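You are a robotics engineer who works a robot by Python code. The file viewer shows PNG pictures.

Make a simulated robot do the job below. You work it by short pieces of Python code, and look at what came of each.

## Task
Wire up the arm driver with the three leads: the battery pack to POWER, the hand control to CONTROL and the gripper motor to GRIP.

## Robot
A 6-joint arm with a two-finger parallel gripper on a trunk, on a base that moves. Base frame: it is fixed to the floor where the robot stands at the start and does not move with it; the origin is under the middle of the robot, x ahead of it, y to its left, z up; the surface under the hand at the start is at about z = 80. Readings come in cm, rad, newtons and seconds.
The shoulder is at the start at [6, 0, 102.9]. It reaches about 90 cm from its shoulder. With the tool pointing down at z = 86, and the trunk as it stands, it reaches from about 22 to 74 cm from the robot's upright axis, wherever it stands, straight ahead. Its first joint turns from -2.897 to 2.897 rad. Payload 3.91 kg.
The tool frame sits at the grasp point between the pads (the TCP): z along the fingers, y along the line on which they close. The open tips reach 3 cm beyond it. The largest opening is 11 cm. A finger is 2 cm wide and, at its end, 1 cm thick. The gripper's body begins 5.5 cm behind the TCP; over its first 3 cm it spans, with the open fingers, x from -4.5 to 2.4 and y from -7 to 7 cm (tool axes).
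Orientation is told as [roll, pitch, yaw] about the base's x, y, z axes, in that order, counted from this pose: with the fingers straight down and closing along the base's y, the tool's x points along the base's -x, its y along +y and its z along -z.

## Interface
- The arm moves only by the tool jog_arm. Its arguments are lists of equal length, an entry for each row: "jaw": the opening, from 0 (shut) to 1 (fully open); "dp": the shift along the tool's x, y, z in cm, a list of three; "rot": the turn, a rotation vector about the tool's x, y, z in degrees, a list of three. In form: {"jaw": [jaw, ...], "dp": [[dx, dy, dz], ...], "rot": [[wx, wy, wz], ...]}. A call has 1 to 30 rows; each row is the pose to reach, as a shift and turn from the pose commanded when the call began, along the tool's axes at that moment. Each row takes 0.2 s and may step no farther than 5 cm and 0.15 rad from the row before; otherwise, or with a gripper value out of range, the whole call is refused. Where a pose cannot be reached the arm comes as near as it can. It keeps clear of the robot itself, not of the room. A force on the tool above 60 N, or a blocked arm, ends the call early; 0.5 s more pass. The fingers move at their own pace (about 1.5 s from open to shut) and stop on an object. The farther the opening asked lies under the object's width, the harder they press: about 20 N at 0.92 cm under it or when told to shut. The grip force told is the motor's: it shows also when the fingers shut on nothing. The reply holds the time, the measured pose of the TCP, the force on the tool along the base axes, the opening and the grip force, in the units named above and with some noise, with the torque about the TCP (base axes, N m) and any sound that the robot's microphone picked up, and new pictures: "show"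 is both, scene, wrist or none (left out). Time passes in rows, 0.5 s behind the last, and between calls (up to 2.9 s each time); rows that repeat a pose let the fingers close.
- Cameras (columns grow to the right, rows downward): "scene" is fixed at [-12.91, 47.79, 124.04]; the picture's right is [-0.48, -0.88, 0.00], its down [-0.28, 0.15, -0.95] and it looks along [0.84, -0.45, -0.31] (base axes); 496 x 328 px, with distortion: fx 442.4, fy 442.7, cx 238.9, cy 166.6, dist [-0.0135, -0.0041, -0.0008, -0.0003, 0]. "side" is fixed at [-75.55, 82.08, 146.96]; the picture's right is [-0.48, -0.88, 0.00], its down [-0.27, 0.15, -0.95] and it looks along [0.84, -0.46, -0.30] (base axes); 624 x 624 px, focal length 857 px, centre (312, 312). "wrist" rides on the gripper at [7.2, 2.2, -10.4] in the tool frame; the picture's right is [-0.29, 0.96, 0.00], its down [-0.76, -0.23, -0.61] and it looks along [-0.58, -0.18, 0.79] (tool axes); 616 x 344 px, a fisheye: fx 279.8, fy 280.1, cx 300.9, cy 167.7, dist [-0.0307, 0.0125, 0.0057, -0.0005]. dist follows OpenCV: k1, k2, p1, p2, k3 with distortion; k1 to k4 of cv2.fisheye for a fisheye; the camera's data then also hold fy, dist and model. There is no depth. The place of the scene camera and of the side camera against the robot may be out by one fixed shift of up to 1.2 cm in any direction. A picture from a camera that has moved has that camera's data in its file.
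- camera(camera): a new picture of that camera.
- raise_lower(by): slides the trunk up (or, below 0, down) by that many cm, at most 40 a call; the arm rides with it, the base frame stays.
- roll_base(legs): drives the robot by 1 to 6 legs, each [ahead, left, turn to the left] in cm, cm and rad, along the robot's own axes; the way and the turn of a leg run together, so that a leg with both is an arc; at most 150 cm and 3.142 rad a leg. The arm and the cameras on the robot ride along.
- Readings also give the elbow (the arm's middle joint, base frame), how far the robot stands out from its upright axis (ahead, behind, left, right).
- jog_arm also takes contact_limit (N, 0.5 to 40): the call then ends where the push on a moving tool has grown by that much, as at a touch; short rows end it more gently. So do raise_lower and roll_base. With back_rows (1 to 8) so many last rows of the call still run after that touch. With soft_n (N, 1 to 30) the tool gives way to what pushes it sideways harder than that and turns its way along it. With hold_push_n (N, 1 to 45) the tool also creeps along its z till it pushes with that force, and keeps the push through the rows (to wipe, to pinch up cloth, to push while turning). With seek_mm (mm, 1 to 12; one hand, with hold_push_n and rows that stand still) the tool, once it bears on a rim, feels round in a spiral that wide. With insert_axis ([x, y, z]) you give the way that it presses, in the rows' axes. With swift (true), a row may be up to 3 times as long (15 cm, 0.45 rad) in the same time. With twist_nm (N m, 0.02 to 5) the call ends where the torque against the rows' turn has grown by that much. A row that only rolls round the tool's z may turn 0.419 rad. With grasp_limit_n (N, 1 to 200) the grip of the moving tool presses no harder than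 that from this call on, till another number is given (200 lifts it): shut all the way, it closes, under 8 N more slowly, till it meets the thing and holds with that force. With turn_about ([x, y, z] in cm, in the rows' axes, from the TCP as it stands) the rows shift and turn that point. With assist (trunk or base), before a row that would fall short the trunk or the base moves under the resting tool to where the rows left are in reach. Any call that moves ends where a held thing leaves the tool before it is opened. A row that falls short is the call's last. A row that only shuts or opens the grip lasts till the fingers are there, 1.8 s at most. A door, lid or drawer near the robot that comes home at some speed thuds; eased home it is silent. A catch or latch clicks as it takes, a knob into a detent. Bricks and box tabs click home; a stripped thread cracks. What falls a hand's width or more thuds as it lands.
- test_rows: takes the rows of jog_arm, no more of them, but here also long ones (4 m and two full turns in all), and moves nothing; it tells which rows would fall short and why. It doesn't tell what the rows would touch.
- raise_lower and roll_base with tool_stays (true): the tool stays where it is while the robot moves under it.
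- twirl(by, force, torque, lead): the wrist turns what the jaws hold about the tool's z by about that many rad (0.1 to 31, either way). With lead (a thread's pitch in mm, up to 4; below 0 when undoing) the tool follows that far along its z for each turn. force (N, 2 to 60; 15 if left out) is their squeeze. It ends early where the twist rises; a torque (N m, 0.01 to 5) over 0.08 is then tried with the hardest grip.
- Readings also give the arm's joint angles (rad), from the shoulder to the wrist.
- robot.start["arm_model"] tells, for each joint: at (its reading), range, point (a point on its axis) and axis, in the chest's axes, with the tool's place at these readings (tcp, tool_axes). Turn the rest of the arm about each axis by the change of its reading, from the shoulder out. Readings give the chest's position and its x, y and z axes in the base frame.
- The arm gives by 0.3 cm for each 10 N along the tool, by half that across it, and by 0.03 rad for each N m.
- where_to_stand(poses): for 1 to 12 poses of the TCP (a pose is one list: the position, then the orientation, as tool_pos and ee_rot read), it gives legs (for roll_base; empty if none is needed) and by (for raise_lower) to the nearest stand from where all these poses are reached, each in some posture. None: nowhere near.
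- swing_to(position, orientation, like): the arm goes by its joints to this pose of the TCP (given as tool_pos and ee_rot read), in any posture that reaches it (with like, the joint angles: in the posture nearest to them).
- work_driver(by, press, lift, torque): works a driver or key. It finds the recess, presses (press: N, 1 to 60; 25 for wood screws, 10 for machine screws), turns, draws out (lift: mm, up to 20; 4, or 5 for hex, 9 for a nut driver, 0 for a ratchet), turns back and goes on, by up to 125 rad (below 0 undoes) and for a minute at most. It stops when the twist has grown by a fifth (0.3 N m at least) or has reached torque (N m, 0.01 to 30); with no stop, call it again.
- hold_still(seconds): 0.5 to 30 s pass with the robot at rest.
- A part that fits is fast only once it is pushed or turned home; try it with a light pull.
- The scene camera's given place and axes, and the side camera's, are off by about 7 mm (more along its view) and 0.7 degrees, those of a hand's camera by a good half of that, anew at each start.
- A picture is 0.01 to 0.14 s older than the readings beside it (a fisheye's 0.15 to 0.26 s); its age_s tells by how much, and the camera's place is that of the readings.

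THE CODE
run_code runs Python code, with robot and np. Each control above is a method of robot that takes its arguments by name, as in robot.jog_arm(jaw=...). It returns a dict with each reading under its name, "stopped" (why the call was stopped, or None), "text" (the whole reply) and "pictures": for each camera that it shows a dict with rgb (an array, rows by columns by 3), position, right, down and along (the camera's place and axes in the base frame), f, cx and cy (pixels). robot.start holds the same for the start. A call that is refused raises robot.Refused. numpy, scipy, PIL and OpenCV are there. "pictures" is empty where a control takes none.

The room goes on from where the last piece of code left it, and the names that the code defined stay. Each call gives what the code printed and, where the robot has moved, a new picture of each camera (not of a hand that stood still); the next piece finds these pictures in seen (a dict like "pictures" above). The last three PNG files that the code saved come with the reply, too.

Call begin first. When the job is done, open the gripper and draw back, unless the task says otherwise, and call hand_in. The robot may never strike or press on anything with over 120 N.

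Request:
begin()

```text
The code runs in /workdir/runs/start0.
time: 0.0
tool_pos: [41.94, -19.04, 106.53]
ee_rot: [0.0, 0.0, -0.001]
ft_force: [0.6, -0.1, -0.2]
torque: [0.04, -0.01, -0.04]
opening: 10.98
finger_force: 0.1
joint angles: [0.487, 0.326, 0.0, 1.494, 0.0, 1.319, -0.487]
elbow: [13.7, -4.27, 138.51]
trunk travel left (down, up): [-46.9, 12.1]
robot x, y, heading: [-0.2, -0.12, 0.001]
stands out: [47.2, 29.6, 29.6, 29.6]
chest position: [-0.0, -0.05, 102.86]
chest axes: [[1.0, 0.0, -0.0004], [0.0, 1.0, -0.0001], [0.0004, 0.0001, 1.0]]
at 0 s; pictures: scene, wrist, side
```

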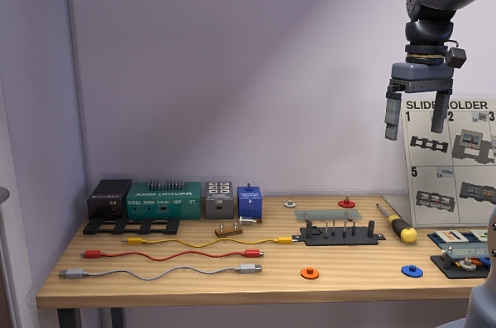

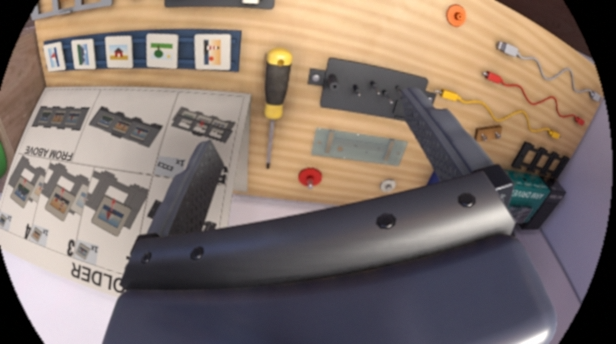

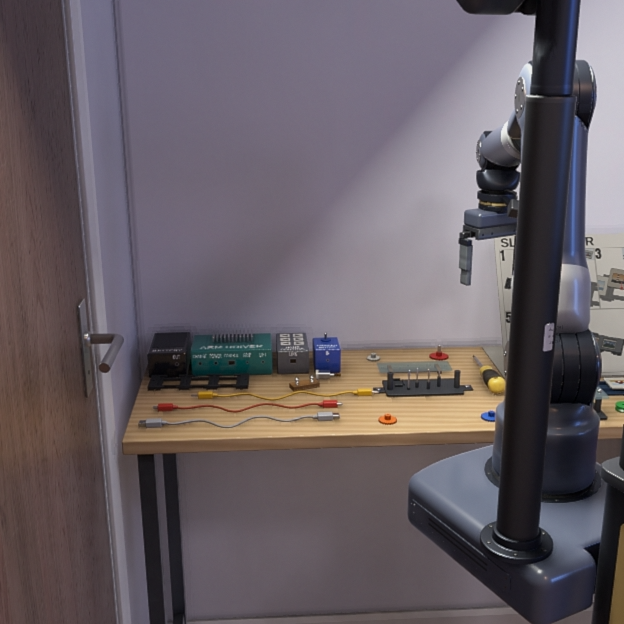

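```python
import cv2, json
from PIL import Image
s=robot.start
print({k:v for k,v in s.items() if k not in('pictures','text')})
for k,p in s['pictures'].items():
    print(k,{a:b for a,b in p.items() if a!='rgb'})
def crop(p,box,sc,name):
    im=p['rgb'] if isinstance(p,dict) else p
    x0,y0,x1,y1=box
    c=cv2.resize(np.ascontiguousarray(im[y0:y1,x0:x1]),None,fx=sc,fy=sc,interpolation=cv2.INTER_CUBIC)
    Image.fromarray(c).save(name)
crop(s['pictures']['scene'],(40,160,320,310),5,'a.png')
crop(s['pictures']['side'],(120,310,400,460),5,'b.png')
```

```text
{'stopped': None, 'time': 0.0, 'tool_pos': [41.94, -19.04, 106.53], 'ee_rot': [0.0, 0.0, -0.001], 'ft_force': [0.6, -0.1, -0.2], 'torque': [0.04, -0.01, -0.04], 'opening': 10.98, 'finger_force': 0.1, 'joint angles': [0.487, 0.326, 0.0, 1.494, 0.0, 1.319, -0.487], 'elbow': [13.7, -4.27, 138.51], 'trunk travel left (down, up)': [-46.9, 12.1], 'robot x, y, heading': [-0.2, -0.12, 0.001], 'stands out': [47.2, 29.6, 29.6, 29.6], 'chest position': [-0.0, -0.05, 102.86], 'chest axes': [[1.0, 0.0, -0.0004], [0.0, 1.0, -0.0001], [0.0004, 0.0001, 1.0]], 'arm_model': {'at': [0.48747, 0.32707, 0.0, 1.4947, 0.0, 1.31982, -0.48747], 'range': [[-2.86234, 2.86234], [-1.46608, 2.05949], [0.0, 0.0], [0.03491, 2.6529], [-2.86234, 2.86234], [-2.00713, 2.00713], [-3.00197, 3.00197]], 'point': [[5.96, -0.01, -16.54], [5.96, -0.01, 0.02], [9.05, -1.65, 10.36], [13.76, -4.16, 35.46], [22.31, -8.69, 29.88], [41.86, -19.05, 24.22], [41.87, -19.05, 17.22]], 'axis': [[0.0004, 0.0001, -1.0], [0.4684, 0.8835, 0.0003], [0.0, 0.0, 0.0], [0.4684, 0.8835, 0.0003], [0.856, -0.4537, -0.2479], [0.4684, 0.8835, 0.0002], [0.0004, 0.0, -1.0]], 'slides': [False, False, False, False, False, False, False], 'tcp': [41.87, -19.05, 3.72], 'tool_axes': [[-1.0, 0.0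, -0.0004], [0.0, 1.0, 0.0], [0.0004, 0.0, -1.0]]}}
scene {'position': array([-12.91,  47.79, 124.04]), 'right': array([-0.4758, -0.8796,  0.    ]), 'down': array([-0.2758,  0.1492, -0.9496]), 'along': array([ 0.8352, -0.4518, -0.3136]), 'f': 442.4, 'cx': 238.9, 'cy': 166.6, 'fy': 442.7, 'dist': array([-0.0135, -0.0041, -0.0008, -0.0003,  0.    ]), 'model': 'radial', 'age_s': 0.102}
wrist {'position': array([ 34.7 , -16.96, 116.91]), 'right': array([ 0.2904,  0.9569, -0.0013]), 'down': array([ 0.7602, -0.2299,  0.6077]), 'along': array([ 0.5812, -0.1774, -0.7943]), 'f': 279.8, 'cx': 300.9, 'cy': 167.7, 'fy': 280.1, 'dist': array([-0.0307,  0.0125,  0.0057, -0.0005]), 'model': 'fisheye', 'age_s': 0.178}
side {'position': array([-75.55,  82.08, 146.96]), 'right': array([-0.4792, -0.8777,  0.    ]), 'down': array([-0.2668,  0.1457, -0.9527]), 'along': array([ 0.8361, -0.4566, -0.304 ]), 'f': 857.2, 'cx': 312.0, 'cy': 312.0, 'age_s': 0.052}
at 0 s; pictures: a.png, b.png
```

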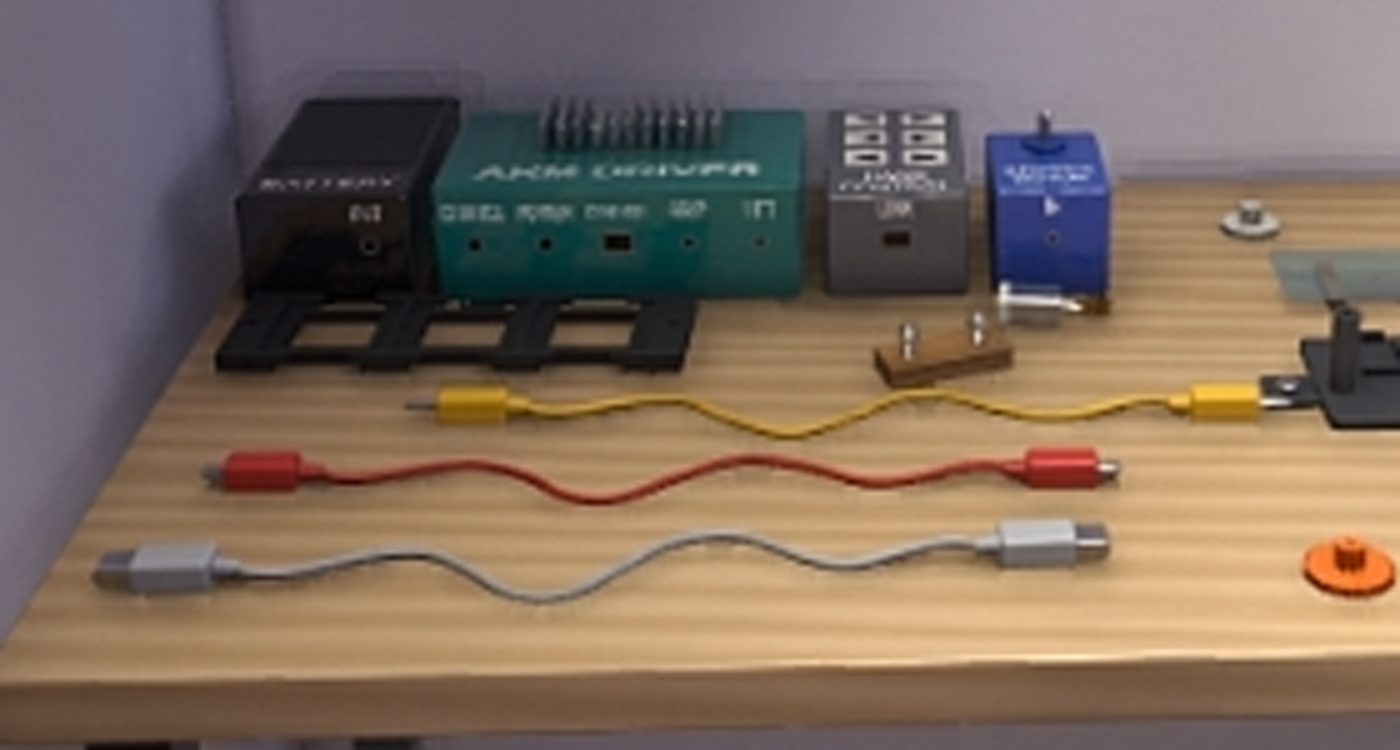

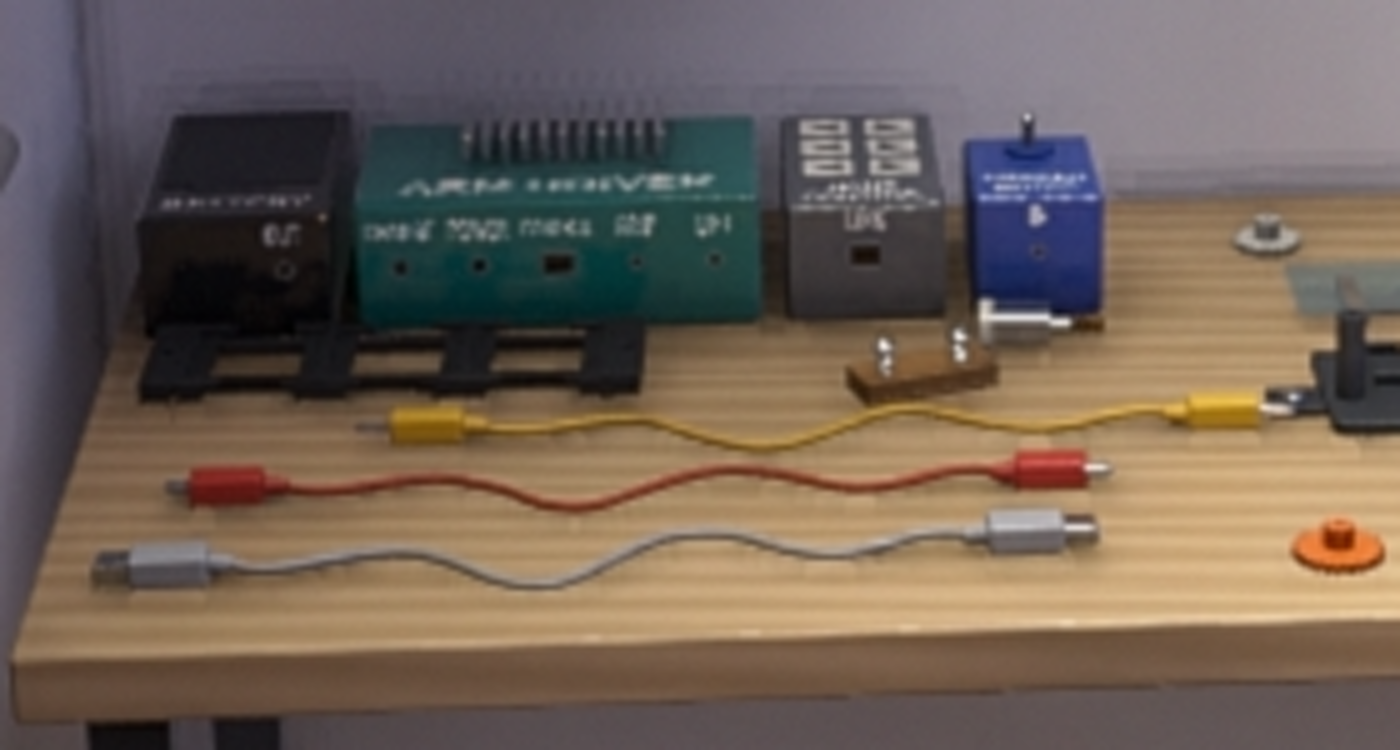

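```python
from scipy.spatial.transform import Rotation as Rot
np.set_printoptions(precision=3,suppress=True,linewidth=150)
def camK(p):
    return np.array([[p['f'],0,p['cx']],[0,p.get('fy',p['f']),p['cy']],[0,0,1.]])
def camR(p):
    return np.array([p['right'],p['down'],p['along']],float)
def ray(p,u,v):
    K=camK(p); pt=np.array([[[u,v]]],float)
    m=p.get('model')
    if m=='fisheye': x=cv2.fisheye.undistortPoints(pt,K,np.array(p['dist'],float))[0,0]
    elif m=='radial': x=cv2.undistortPoints(pt,K,np.array(p['dist'],float))[0,0]
    else: x=np.array([(u-p['cx'])/p['f'],(v-p['cy'])/p['f']])
    d=camR(p).T@np.array([x[0],x[1],1.]); return d/np.linalg.norm(d)
def onz(p,u,v,z):
    d=ray(p,u,v); o=np.array(p['position'],float); return o+d*(z-o[2])/d[2]
def proj(p,X):
    X=np.atleast_2d(np.array(X,float)); c=(X-np.array(p['position']))@camR(p).T
    m=p.get('model'); K=camK(p)
    if m=='fisheye':
        r=np.hypot(c[:,0],c[:,1]); th=np.arctan2(r,c[:,2]); k=p['dist']
        td=th*(1+k[0]*th**2+k[1]*th**4+k[2]*th**6+k[3]*th**8)
        s_=td/np.maximum(r,1e-9)
        return np.c_[K[0,0]*c[:,0]*s_+K[0,2],K[1,1]*c[:,1]*s_+K[1,2]]
    d=np.array(p['dist'],float) if m=='radial' else np.zeros(5)
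    return cv2.projectPoints(c,np.zeros(3),np.zeros(3),K,d)[0][:,0]
def tri(obs):
    A=np.zeros((3,3));b=np.zeros(3)
    for p,u,v in obs:
        d=ray(p,u,v);M=np.eye(3)-np.outer(d,d);A+=M;b+=M@np.array(p['position'])
    X=np.linalg.solve(A,b)
    return X,[ (proj(p,X)[0]-[u,v]).round(1).tolist() for p,u,v in obs]
S0=s['pictures']
sc=S0['scene'];sd=S0['side'];w=S0['wrist']
A=lambda x,y:(40+(x+.5)/5-.5,160+(y+.5)/5-.5)
B=lambda x,y:(120+(x+.5)/5-.5,310+(y+.5)/5-.5)
for n,a,b in [('frontL',(0,682),(12,662)),('frontR',(1390,652),(1390,620)),('greyL',(170,570),(168,566)),('greyR',(1040,543),(1025,532)),('redL',(262,472),(228,487)),('redR',(1062,468),(1050,468)),('yelL',(472,406),(427,424)),('yelR',(1225,402),(1222,410)),('drvBL',(437,295),(360,322)),('drvBR',(803,295),(760,320)),('batBL',(245,295),(147,330)),('motBR',(1108,293),(1103,315)),('orange',(1348,565),(1338,548))]:
    print(n,onz(sc,*A(*a),80.5),onz(sd,*B(*b),80.5))
print(tri([(sc,*A(1348,565)),(sd,*B(1338,548)),(w,456,15)]))
print(tri([(sc,*A(1040,543)),(sd,*B(1025,532)),(w,510,50)]))
print(tri([(sc,*A(1225,402)),(sd,*B(1222,410)),(w,450,95)]))
```

```text
frontL [58.312 47.056 80.5  ] [58.094 46.521 80.5  ]
frontR [37.727  5.152 80.5  ] [38.015  2.842 80.5  ]
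greyL [62.857 40.906 80.5  ] [62.987 39.266 80.5  ]
greyR [49.512 12.189 80.5  ] [50.64  10.514 80.5  ]
redL [68.589 36.543 80.5  ] [68.636 35.001 80.5  ]
redR [53.948  8.685 80.5  ] [55.264  6.806 80.5  ]
yelL [70.1  27.73 80.5 ] [70.661 26.128 80.5  ]
yelR [55.488 -0.072 80.5  ] [56.916 -1.965 80.5  ]
drvBL [81.599 26.136 80.5  ] [82.017 24.553 80.5  ]
drvBR [73.557 11.204 80.5  ] [74.247  9.856 80.5  ]
batBL [85.812 33.985 80.5  ] [85.405 32.611 80.5  ]
motBR [67.024 -1.334 80.5  ] [67.888 -2.961 80.5  ]
orange [42.845  3.074 80.5  ] [43.927  1.133 80.5  ]
(array([42.26 ,  2.799, 81.095]), [[3.4, -1.7], [-2.5, 2.3], [1.0, 0.8]])
(array([48.344, 12.291, 81.457]), [[2.7, -1.4], [-2.2, 1.8], [0.5, 0.3]])
(array([54.011,  0.369, 81.646]), [[2.4, -1.5], [-2.1, 2.0], [0.5, 0.4]])
at 0 s; pictures: none, as the robot has not moved
```

```python
r=robot.roll_base(legs=[[-2,1,0],[0,0,-0.47],[0,26,0]])
print(r['text'])
print({k:{a:b for a,b in p.items() if a!='rgb'} for k,p in r['pictures'].items()})
```

```text
time: 3.7
tool_pos: [38.6, -12.03, 106.55]
ee_rot: [-0.001, -0.002, -0.481]
ft_force: [-0.4, 0.0, 0.0]
torque: [0.0, -0.01, 0.05]
opening: 10.98
finger_force: 0.0
joint angles: [0.489, 0.328, 0.0, 1.494, 0.0, 1.319, -0.487]
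elbow: [20.47, 13.96, 138.29]
trunk travel left (down, up): [-46.9, 12.1]
robot x, y, heading: [10.31, 23.96, -0.479]
stands out: [47.2, 29.6, 29.6, 29.6]
chest position: [10.17, 24.17, 102.87]
chest axes: [[0.8874, -0.4611, -0.0004], [0.4611, 0.8874, 0.0005], [0.0002, -0.0006, 1.0]]
{'scene': {'position': array([-12.91,  47.79, 124.04]), 'right': array([-0.476, -0.88 ,  0.   ]), 'down': array([-0.276,  0.149, -0.95 ]), 'along': array([ 0.835, -0.452, -0.314]), 'f': 442.4, 'cx': 238.9, 'cy': 166.6, 'fy': 442.7, 'dist': array([-0.013, -0.004, -0.001, -0.   ,  0.   ]), 'model': 'radial', 'age_s': 0.064}}
at 4 s; pictures: scene, wrist, side
```

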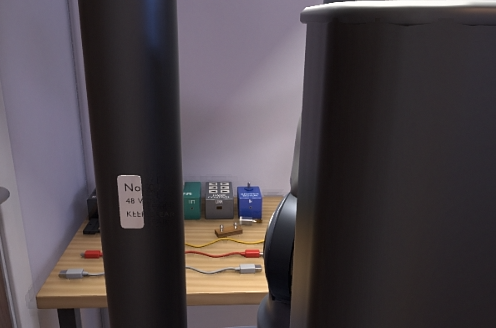

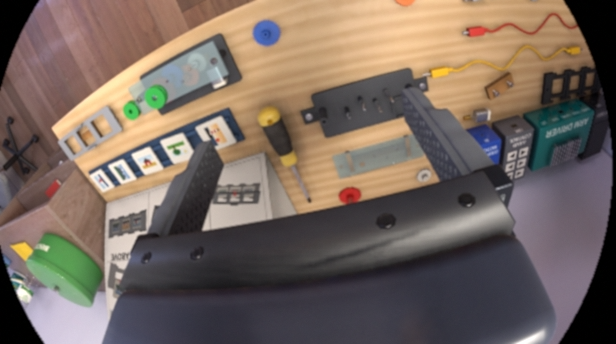

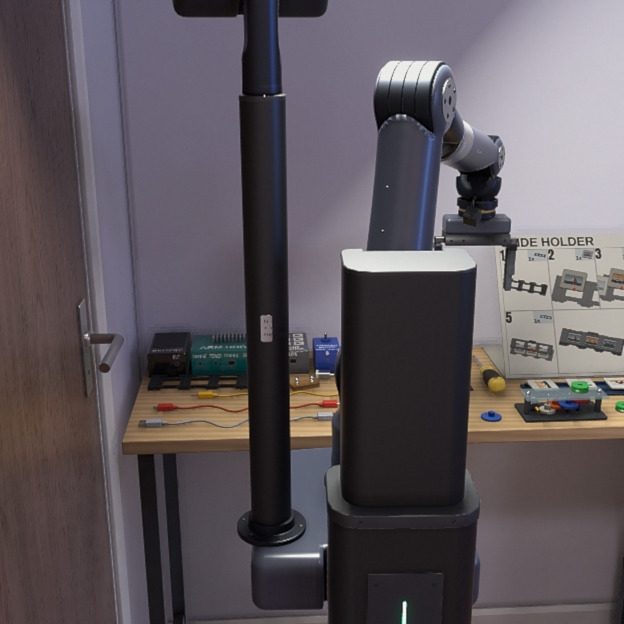

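```python
YAW=-0.47
def Rz(a): return Rot.from_euler('z',a).as_matrix()
R0=np.diag([-1.,1,-1])
RT=Rz(YAW)
def T2B(p): return RT@np.array(p,float)
def B2T(p): return np.array(p,float)@RT
def toolR(r): return Rot.from_euler('xyz',r['ee_rot']).as_matrix()@R0
def ori(yaw=0,pitch=0,roll=0):
    # in bench frame, degrees; pitch>0 : fingers point forward
    return RT@Rz(np.radians(yaw))@Rot.from_euler('y',-pitch,degrees=True).as_matrix()@Rot.from_euler('x',roll,degrees=True).as_matrix()@R0
last=r; JAW=1.0
def st(r=None,tag=''):
    r=r or last
    E=Rot.from_matrix(RT.T@toolR(r)@R0).as_euler('xyz',degrees=True)
    print(tag,'t',r['time'],'T',B2T(r['tool_pos']).round(2),'rpy',E.round(2),'F',B2T(r['ft_force']).round(1),'tq',B2T(r['torque']).round(2),'op',r['opening'],'ff',r['finger_force'],'stop',r['stopped'],[ (k,r[k]) for k in r if 'sound' in k or 'heard' in k])
def rows_to(way,step=3.0,rstep=0.1,start=None):
    p0=np.array(last['tool_pos']);Rc=toolR(last)
    if start is not None: p0,Rc=start
    dp=[];rot=[];pa=p0;Ra=Rc
    for pT,Rb in way:
        pb=T2B(pT); Rb=Ra if Rb is None else Rb
        rv=Rot.from_matrix(Ra.T@Rb).as_rotvec()
        n=int(max(1,np.ceil(np.linalg.norm(pb-pa)/step),np.ceil(np.linalg.norm(rv)/rstep)))
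        for i in range(1,n+1):
            f=i/n
            dp.append((Rc.T@(pa+(pb-pa)*f-p0)).tolist())
            rot.append(Rot.from_matrix(Rc.T@Ra@Rot.from_rotvec(rv*f).as_matrix()).as_rotvec(degrees=True).tolist())
        pa=pb;Ra=Rb
    return dp,rot
def go(pT,R=None,jaw=None,step=3.0,rstep=0.1,quiet=False,**kw):
    global last,JAW
    if jaw is not None: JAW=jaw
    for it in range(6):
        dp,rot=rows_to([(pT,R)],step,rstep)
        more=len(dp)>30
        dp=dp[:30];rot=rot[:30]
        last=robot.jog_arm(jaw=[JAW]*len(dp),dp=dp,rot=rot,**kw)
        if last['stopped'] or not more: break
    if not quiet or last['stopped']: st()
    return last
SH={}
def snap(name,wait=0.5):
    global last
    last=robot.hold_still(seconds=wait)
    c=robot.camera(camera='wrist')
    p=c['pictures']['wrist']; p=dict(p)
    p['tp']=np.array(last['tool_pos']);p['tR']=toolR(last);p['c']={k:v for k,v in c.items() if k!='pictures'};p['l']={k:v for k,v in last.items() if k!='pictures'}
    SH[name]=p
    return p
st()
go([46,44,104],ori(0))
p=snap('s1'); print(p['c']); print(last['text'])
crop(p,(0,0,616,344),2.5,'a.png')
```

```text
t 3.7 T [ 39.86   6.76 106.55] rpy [-0.06 -0.11 -0.63] F [-0.4 -0.2  0. ] tq [ 0.   -0.01  0.05] op 10.98 ff 0.0 stop None []
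 t 7.5 T [ 45.95  44.08 103.97] rpy [ 0.23  0.11 -0.  ] F [ 0.6 -0.6  0.7] tq [ 0.03 -0.01 -0.01] op 10.98 ff 0.0 stop None []
{'stopped': None, 'text': 'taken', 'taken': ''}
time: 8.0
tool_pos: [60.97, 18.45, 104.0]
ee_rot: [0.004, 0.002, -0.47]
ft_force: [0.6, -0.6, 0.4]
mean force: [0.07, -0.08, -0.27]
torque: [-0.02, 0.0, 0.04]
opening: 10.98
finger_force: 0.0
joint angles: [-0.41, 0.475, 0.0, 1.375, 0.003, 1.293, 0.401]
elbow: [29.44, 20.64, 136.59]
trunk travel left (down, up): [-46.9, 12.1]
robot x, y, heading: [10.31, 23.96, -0.479]
stands out: [52.8, 29.6, 29.6, 29.6]
chest position: [10.22, 24.32, 102.88]
chest axes: [[0.8874, -0.4611, -0.0006], [0.4611, 0.8874, -0.0008], [0.0009, 0.0005, 1.0]]
at 8 s; pictures: scene, wrist, side, a.png
```

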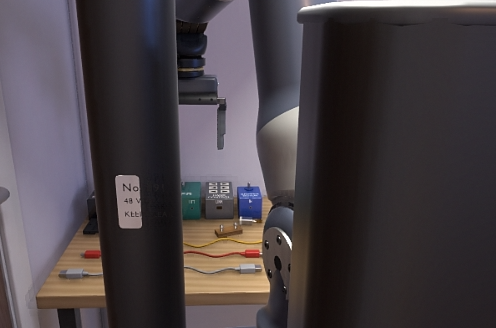

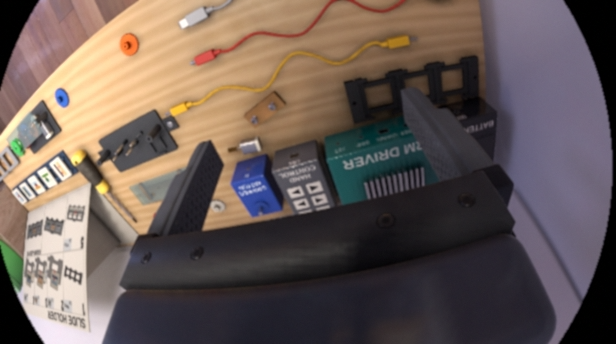

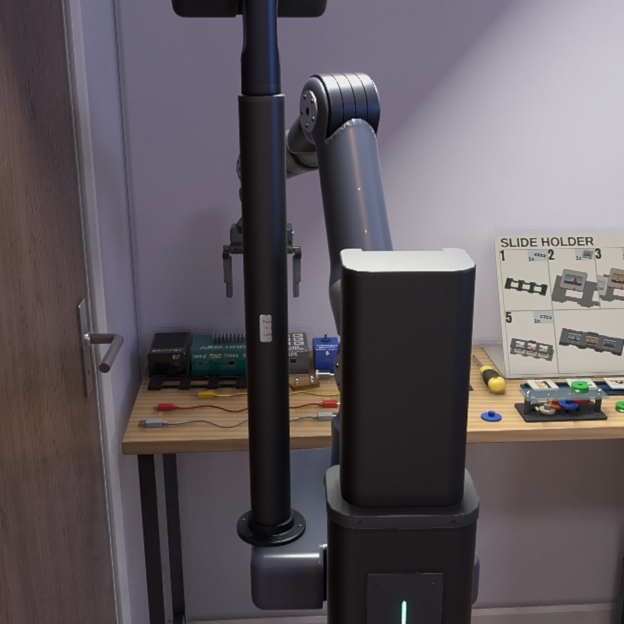

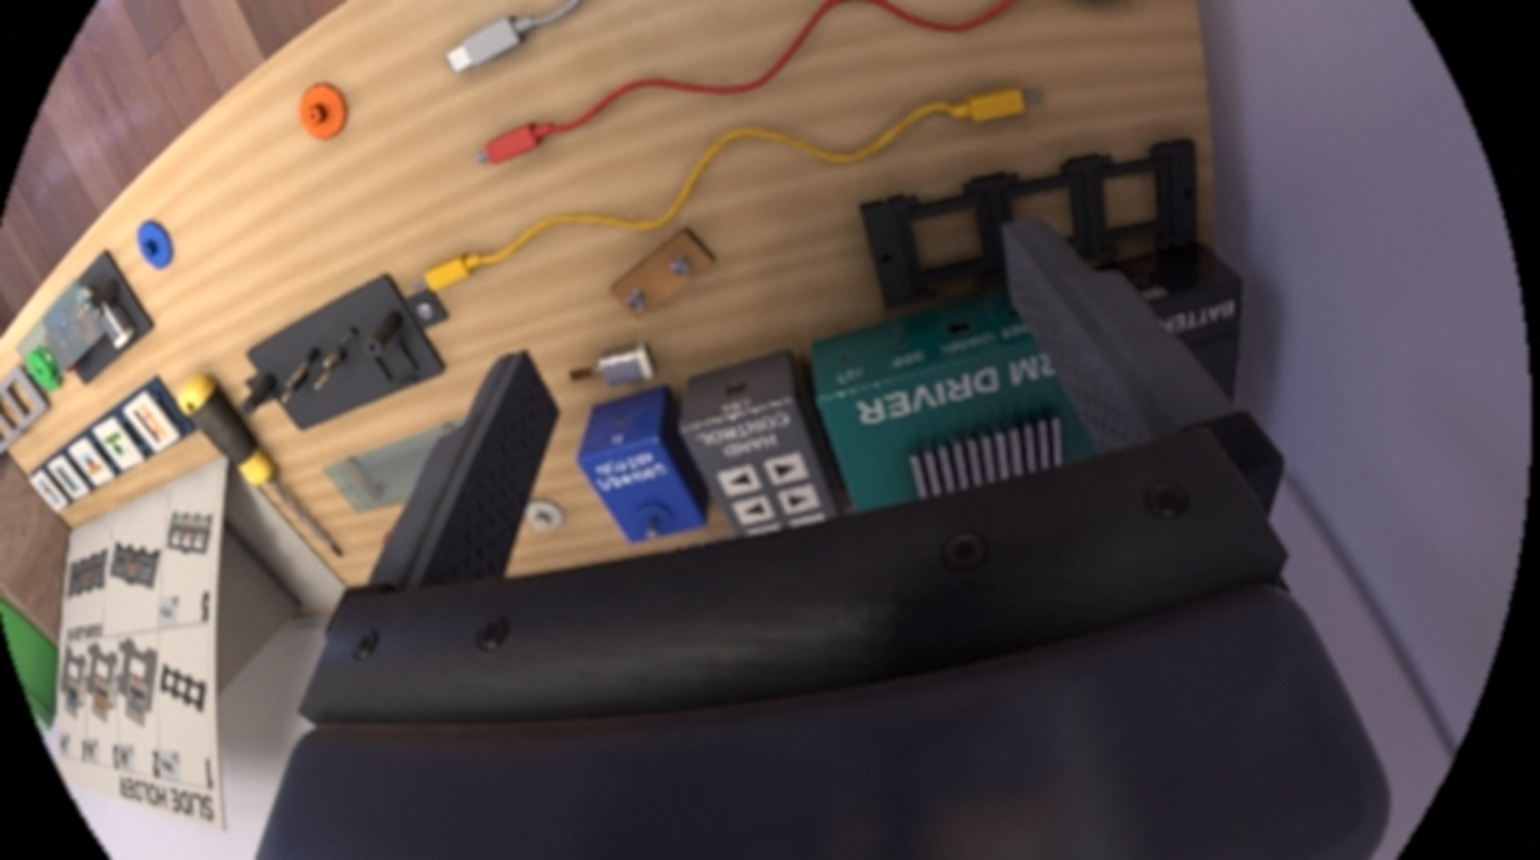

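```python
def ortho(p,O,U,V,wu,hv,res):
    # image of plane O + a*U + b*V (bench frame); a to the right, b downward; res px per cm
    a,b=np.meshgrid((np.arange(int(wu*res))+.5)/res,(np.arange(int(hv*res))+.5)/res)
    X=np.array(O,float)+a.reshape(-1,1)*np.array(U,float)+b.reshape(-1,1)*np.array(V,float)
    uv=proj(p,X@RT.T).astype(np.float32).reshape(a.shape+(2,))
    return cv2.remap(np.ascontiguousarray(p['rgb']),uv[...,0],uv[...,1],cv2.INTER_CUBIC)
def flip(p,name,sc=2.5,box=(0,0,616,344)):
    x0,y0,x1,y1=box
    c=cv2.resize(np.ascontiguousarray(p['rgb'][y0:y1,x0:x1][::-1,::-1]),None,fx=sc,fy=sc,interpolation=cv2.INTER_CUBIC)
    Image.fromarray(c).save(name)
go([55,50,92],ori(0,20))
p=snap('s2'); flip(p,'a.png')
go([55,36,92],ori(0,20))
p=snap('s3'); flip(p,'b.png')
```

```text
t 9.5 T [54.9  50.12 92.1 ] rpy [ -0.06 -19.77  -0.06] F [ 0.2  0.7 -0.1] tq [ 0.04 -0.   -0.02] op 10.98 ff 0.1 stop None []
 t 11.8 T [54.88 35.83 91.84] rpy [  0.06 -20.28   0.06] F [-0.4  0.7  0.8] tq [-0.02 -0.01  0.01] op 10.98 ff 0.0 stop None []
at 12 s; pictures: scene, wrist, side, a.png, b.png
```

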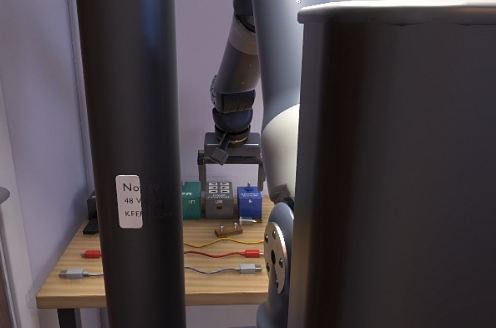

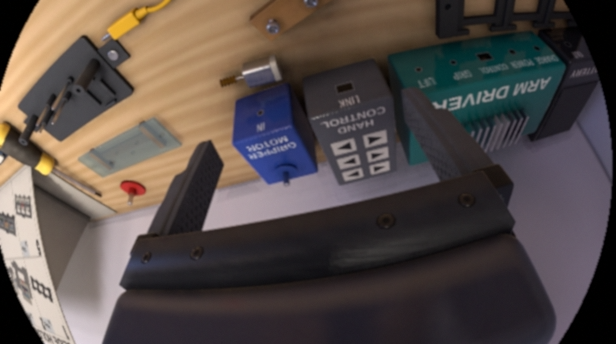

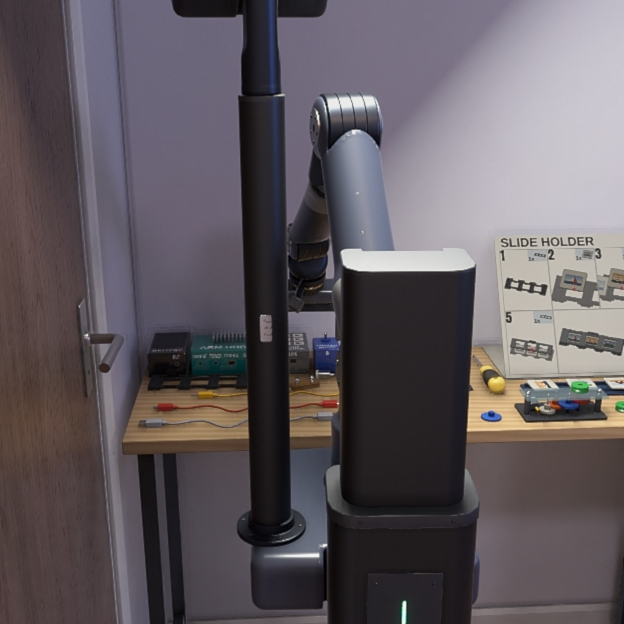

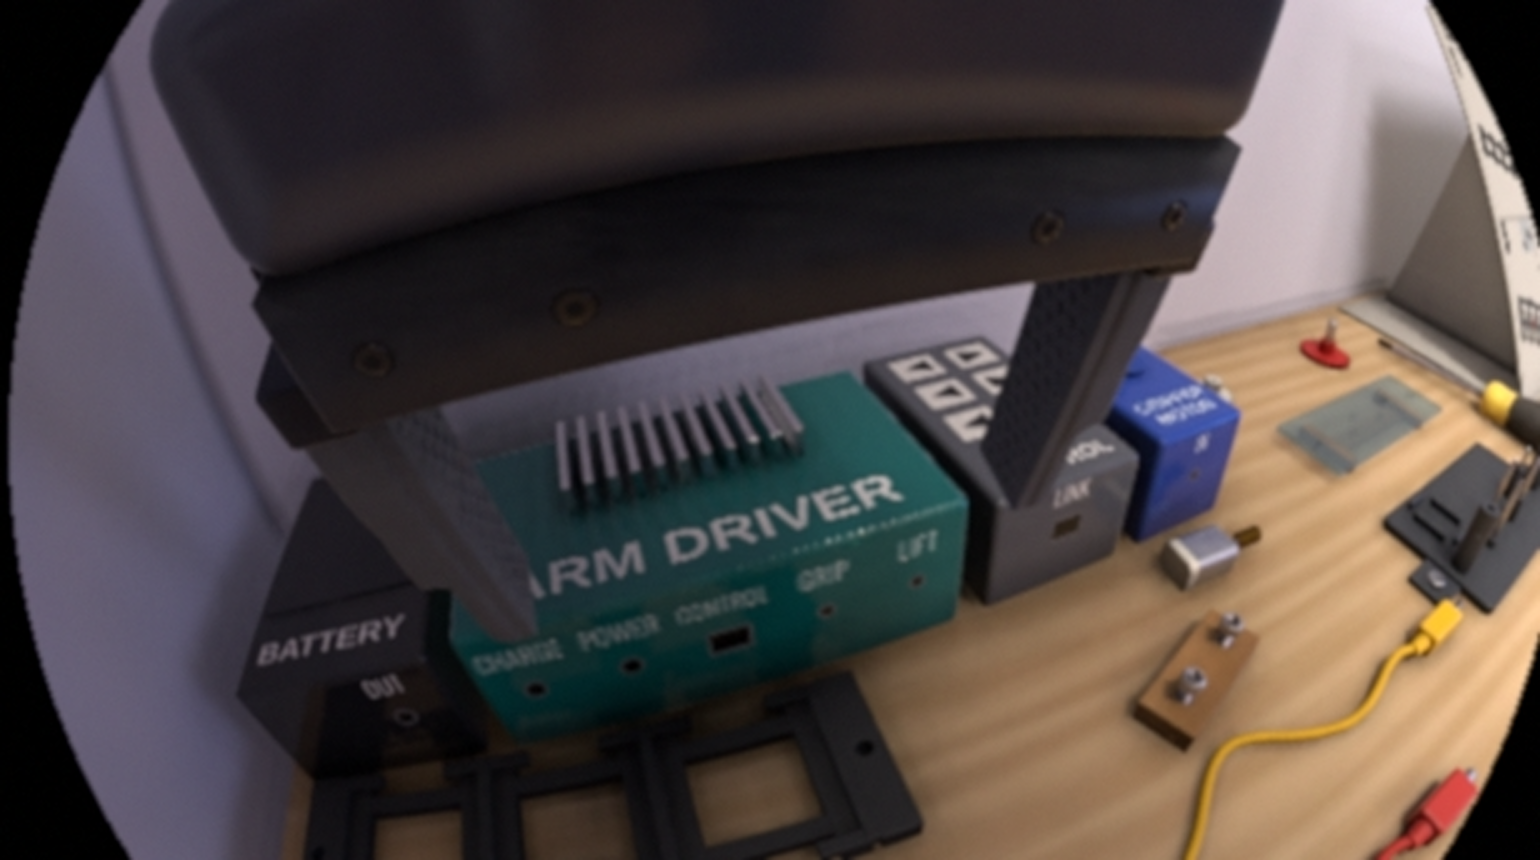

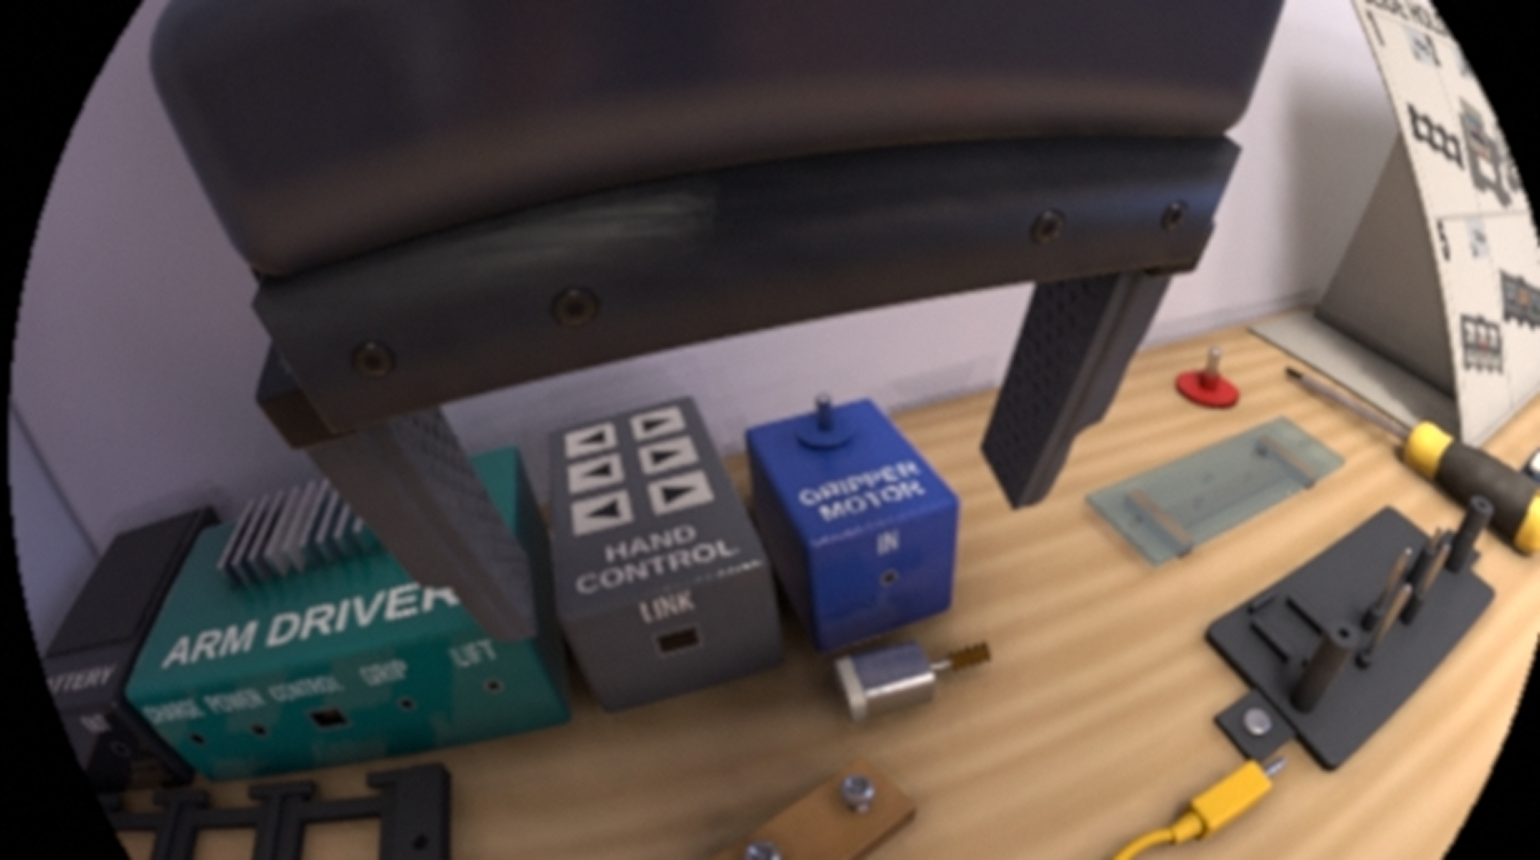

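```python
views={'v1':([55,33,89],(0,30)),'v2':([55,42,89],(0,30)),'v3':([55,52,89],(0,30)),'v4':([54,56,89],(25,25)),'v5':([55,48,90],(40,15)),
       'v6':([55,46,92],(0,0)),'v7':([55,44,90],(-35,15)),'v8':([55,34,90],(-30,20)),'v9':([56,36,90],(35,15))}
for k,(pp,o) in views.items():
    go(pp,ori(*o),quiet=True); snap(k,0.7); st(tag=k)
def sheet(keys,name,cols=3,sc=1.0):
    ims=[cv2.resize(np.ascontiguousarray(SH[k]['rgb'][::-1,::-1]),None,fx=sc,fy=sc,interpolation=cv2.INTER_CUBIC) for k in keys]
    while len(ims)%cols: ims.append(ims[0]*0)
    Image.fromarray(np.vstack([np.hstack(ims[i:i+cols]) for i in range(0,len(ims),cols)])).save(name)
sheet(list(views),'a.png')
```

```text
v1 t 13.8 T [55.1  32.95 89.27] rpy [ -0.4  -29.79   0.23] F [ 0.2  0.1 -0.3] tq [-0.01  0.02  0.02] op 10.98 ff 0.0 stop None []
v2 t 15.8 T [54.78 42.08 88.92] rpy [  0.06 -30.31   0.06] F [0.3 0.5 0.1] tq [-0.01  0.03  0.01] op 10.98 ff 0.1 stop None []
v3 t 18.3 T [55.23 52.05 89.1 ] rpy [ -0.   -29.74  -0.06] F [-0.   0.1  0.6] tq [0. 0. 0.] op 10.98 ff 0.1 stop None []
v4 t 20.4 T [54.13 55.83 88.96] rpy [  0.11 -24.87  25.04] F [-0.7  0.2 -0.9] tq [0.02 0.01 0.01] op 10.98 ff 0.0 stop None []
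v5 t 22.4 T [54.87 48.12 89.75] rpy [ -0.11 -15.18  40.11] F [0.  0.  0.3] tq [-0.   -0.01 -0.01] op 10.98 ff 0.1 stop None []
v6 t 25.1 T [55.11 45.99 92.07] rpy [0.   0.06 0.06] F [ 0.  -0.7  0.4] tq [-0.02  0.01 -0.02] op 10.98 ff 0.0 stop None []
v7 t 27.5 T [54.81 44.01 90.07] rpy [  0.   -15.07 -35.07] F [0.  0.  0.3] tq [ 0.02 -0.01 -0.01] op 10.98 ff 0.0 stop None []
v8 t 29.5 T [54.92 33.94 90.21] rpy [  0.06 -19.94 -30.02] F [ 0.4 -0.5  1. ] tq [ 0.02 -0.04  0.01] op 10.98 ff 0.1 stop None []
v9 t 33.1 T [56.14 35.96 89.67] rpy [  0.06 -15.13  34.84] F [ 0.6  0.8 -0.1] tq [ 0.01 -0.    0.02] op 10.98 ff 0.0 stop None []
at 33 s; pictures: scene, wrist, side, a.png
```

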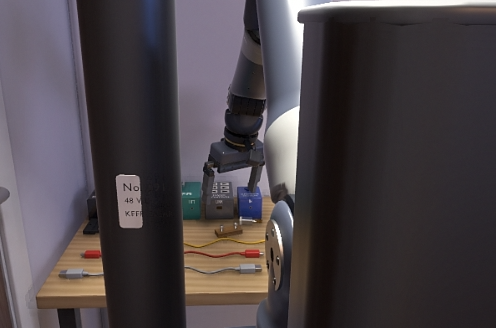

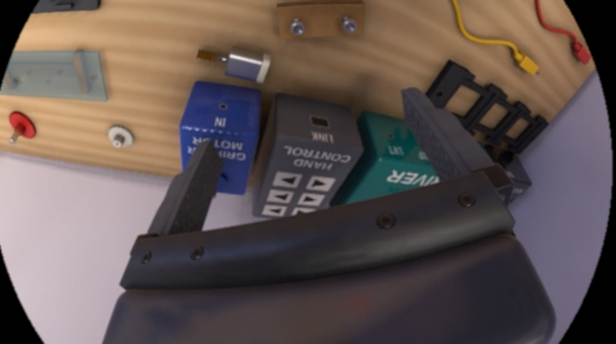

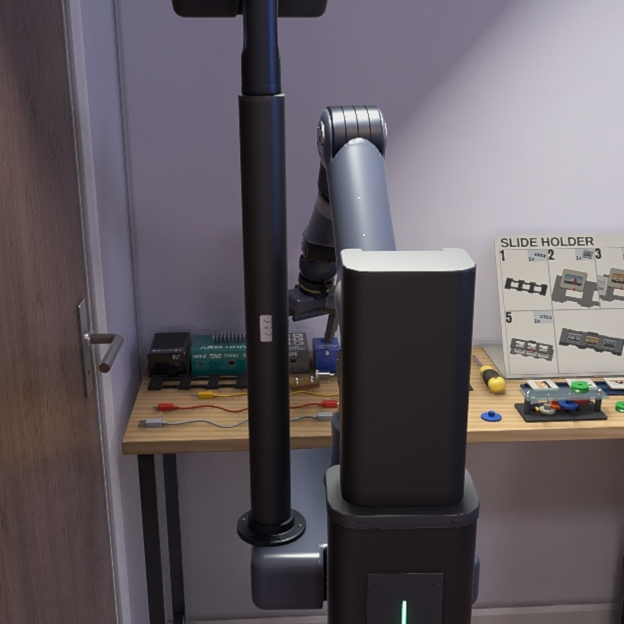

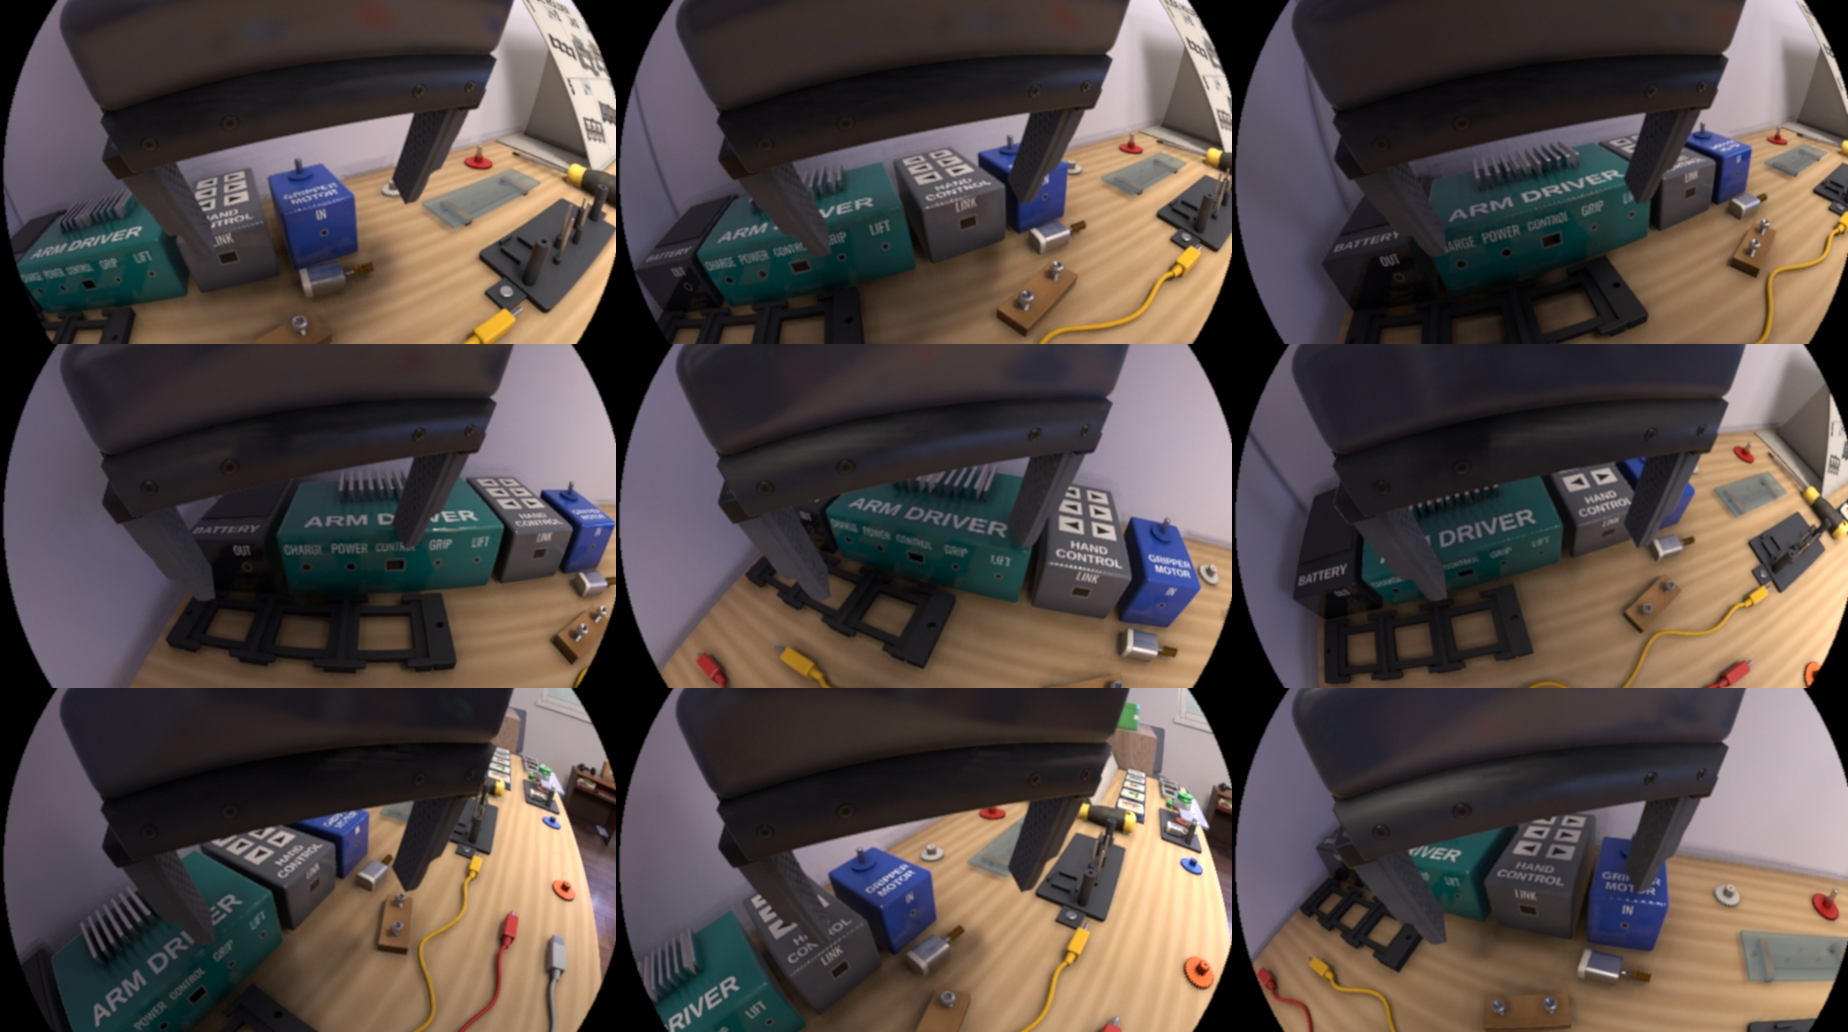

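```python
def sh(i,x,y):  # sheet coords -> raw
    return (615-(x-616*(i%3)),343-(y-344*(i//3)))
V=list(views)
def ob(i,x,y): return (SH[V[i]],)+sh(i,x,y)
G={}
for n,o in {'IN':[(0,324,232),(4,1161,605),(7,913,912),(8,1626,930)],'LINK':[(0,228,257),(1,968,221),(3,539,553),(4,1084,592),(8,1528,910)],
 'LIFT':[(0,152,274),(1,885,246),(3,478,560),(4,1000,577)],'GRIP':[(1,838,257),(2,1595,230),(3,438,563),(4,956,567)],'CTRL':[(1,800,267),(2,1551,240),(3,395,565),(4,916,557)],
 'POWER':[(1,762,274),(2,1505,253),(3,349,566),(4,880,546)],'CHARGE':[(2,1461,264),(3,306,566)],'OUT':[(2,1398,280),(3,247,567),(1,685,287)]}.items():
    X,e=tri([ob(*q) for q in o]);G[n]=B2T(X);print(n,G[n],e)
ims=[]
for k in ['s2','s3']+V:
    ims.append(ortho(SH[k],[np.mean([g[0] for g in G.values()]),69,86],[0,-1,0],[0,0,-1],43,6,30))
Image.fromarray(np.vstack(ims)).save('a.png')
for k in V: 
    p=SH[k]; print(k,p['tR'].T@(p['position']-p['tp']),p['tR'].T@p['along'])
```

```text
IN [59.576 31.889 82.741] [[-1.3, -1.5], [-0.9, 0.2], [-1.8, -2.3], [0.9, 4.9]]
LINK [59.281 38.963 82.85 ] [[-1.0, -1.4], [-1.1, -1.0], [-0.9, 2.3], [2.4, 0.5], [-0.1, 0.6]]
LIFT [58.925 45.09  82.906] [[-0.1, -1.6], [-1.5, -0.6], [0.1, 2.3], [0.9, 0.3]]
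GRIP [58.747 48.398 82.89 ] [[-2.6, -2.0], [-0.0, 2.1], [1.0, 1.4], [1.8, -0.6]]
CTRL [58.849 51.538 82.796] [[-0.3, -0.5], [-1.0, -0.7], [0.8, 1.6], [0.1, -0.2]]
POWER [58.876 54.822 82.769] [[-0.3, -0.5], [-0.1, -0.0], [0.5, 1.8], [0.0, -1.1]]
CHARGE [58.394 57.83  83.033] [[-0.4, -0.5], [0.2, 0.5]]
OUT [57.809 62.262 83.295] [[-1.0, 1.0], [1.1, 0.7], [-0.2, -1.3]]
v1 [  7.447   2.258 -10.295] [-0.582 -0.176  0.794]
v2 [  7.345   2.301 -10.303] [-0.581 -0.177  0.794]
v3 [  7.317   2.175 -10.215] [-0.581 -0.178  0.794]
v4 [  7.419   2.176 -10.378] [-0.582 -0.177  0.794]
v5 [  7.179   2.109 -10.47 ] [-0.581 -0.177  0.794]
v6 [  7.366   2.215 -10.363] [-0.584 -0.177  0.793]
v7 [  7.042   2.176 -10.388] [-0.581 -0.177  0.795]
v8 [  7.393   2.179 -10.254] [-0.582 -0.174  0.794]
v9 [  7.207   2.224 -10.461] [-0.58  -0.177  0.795]
at 33 s; pictures: a.png
```

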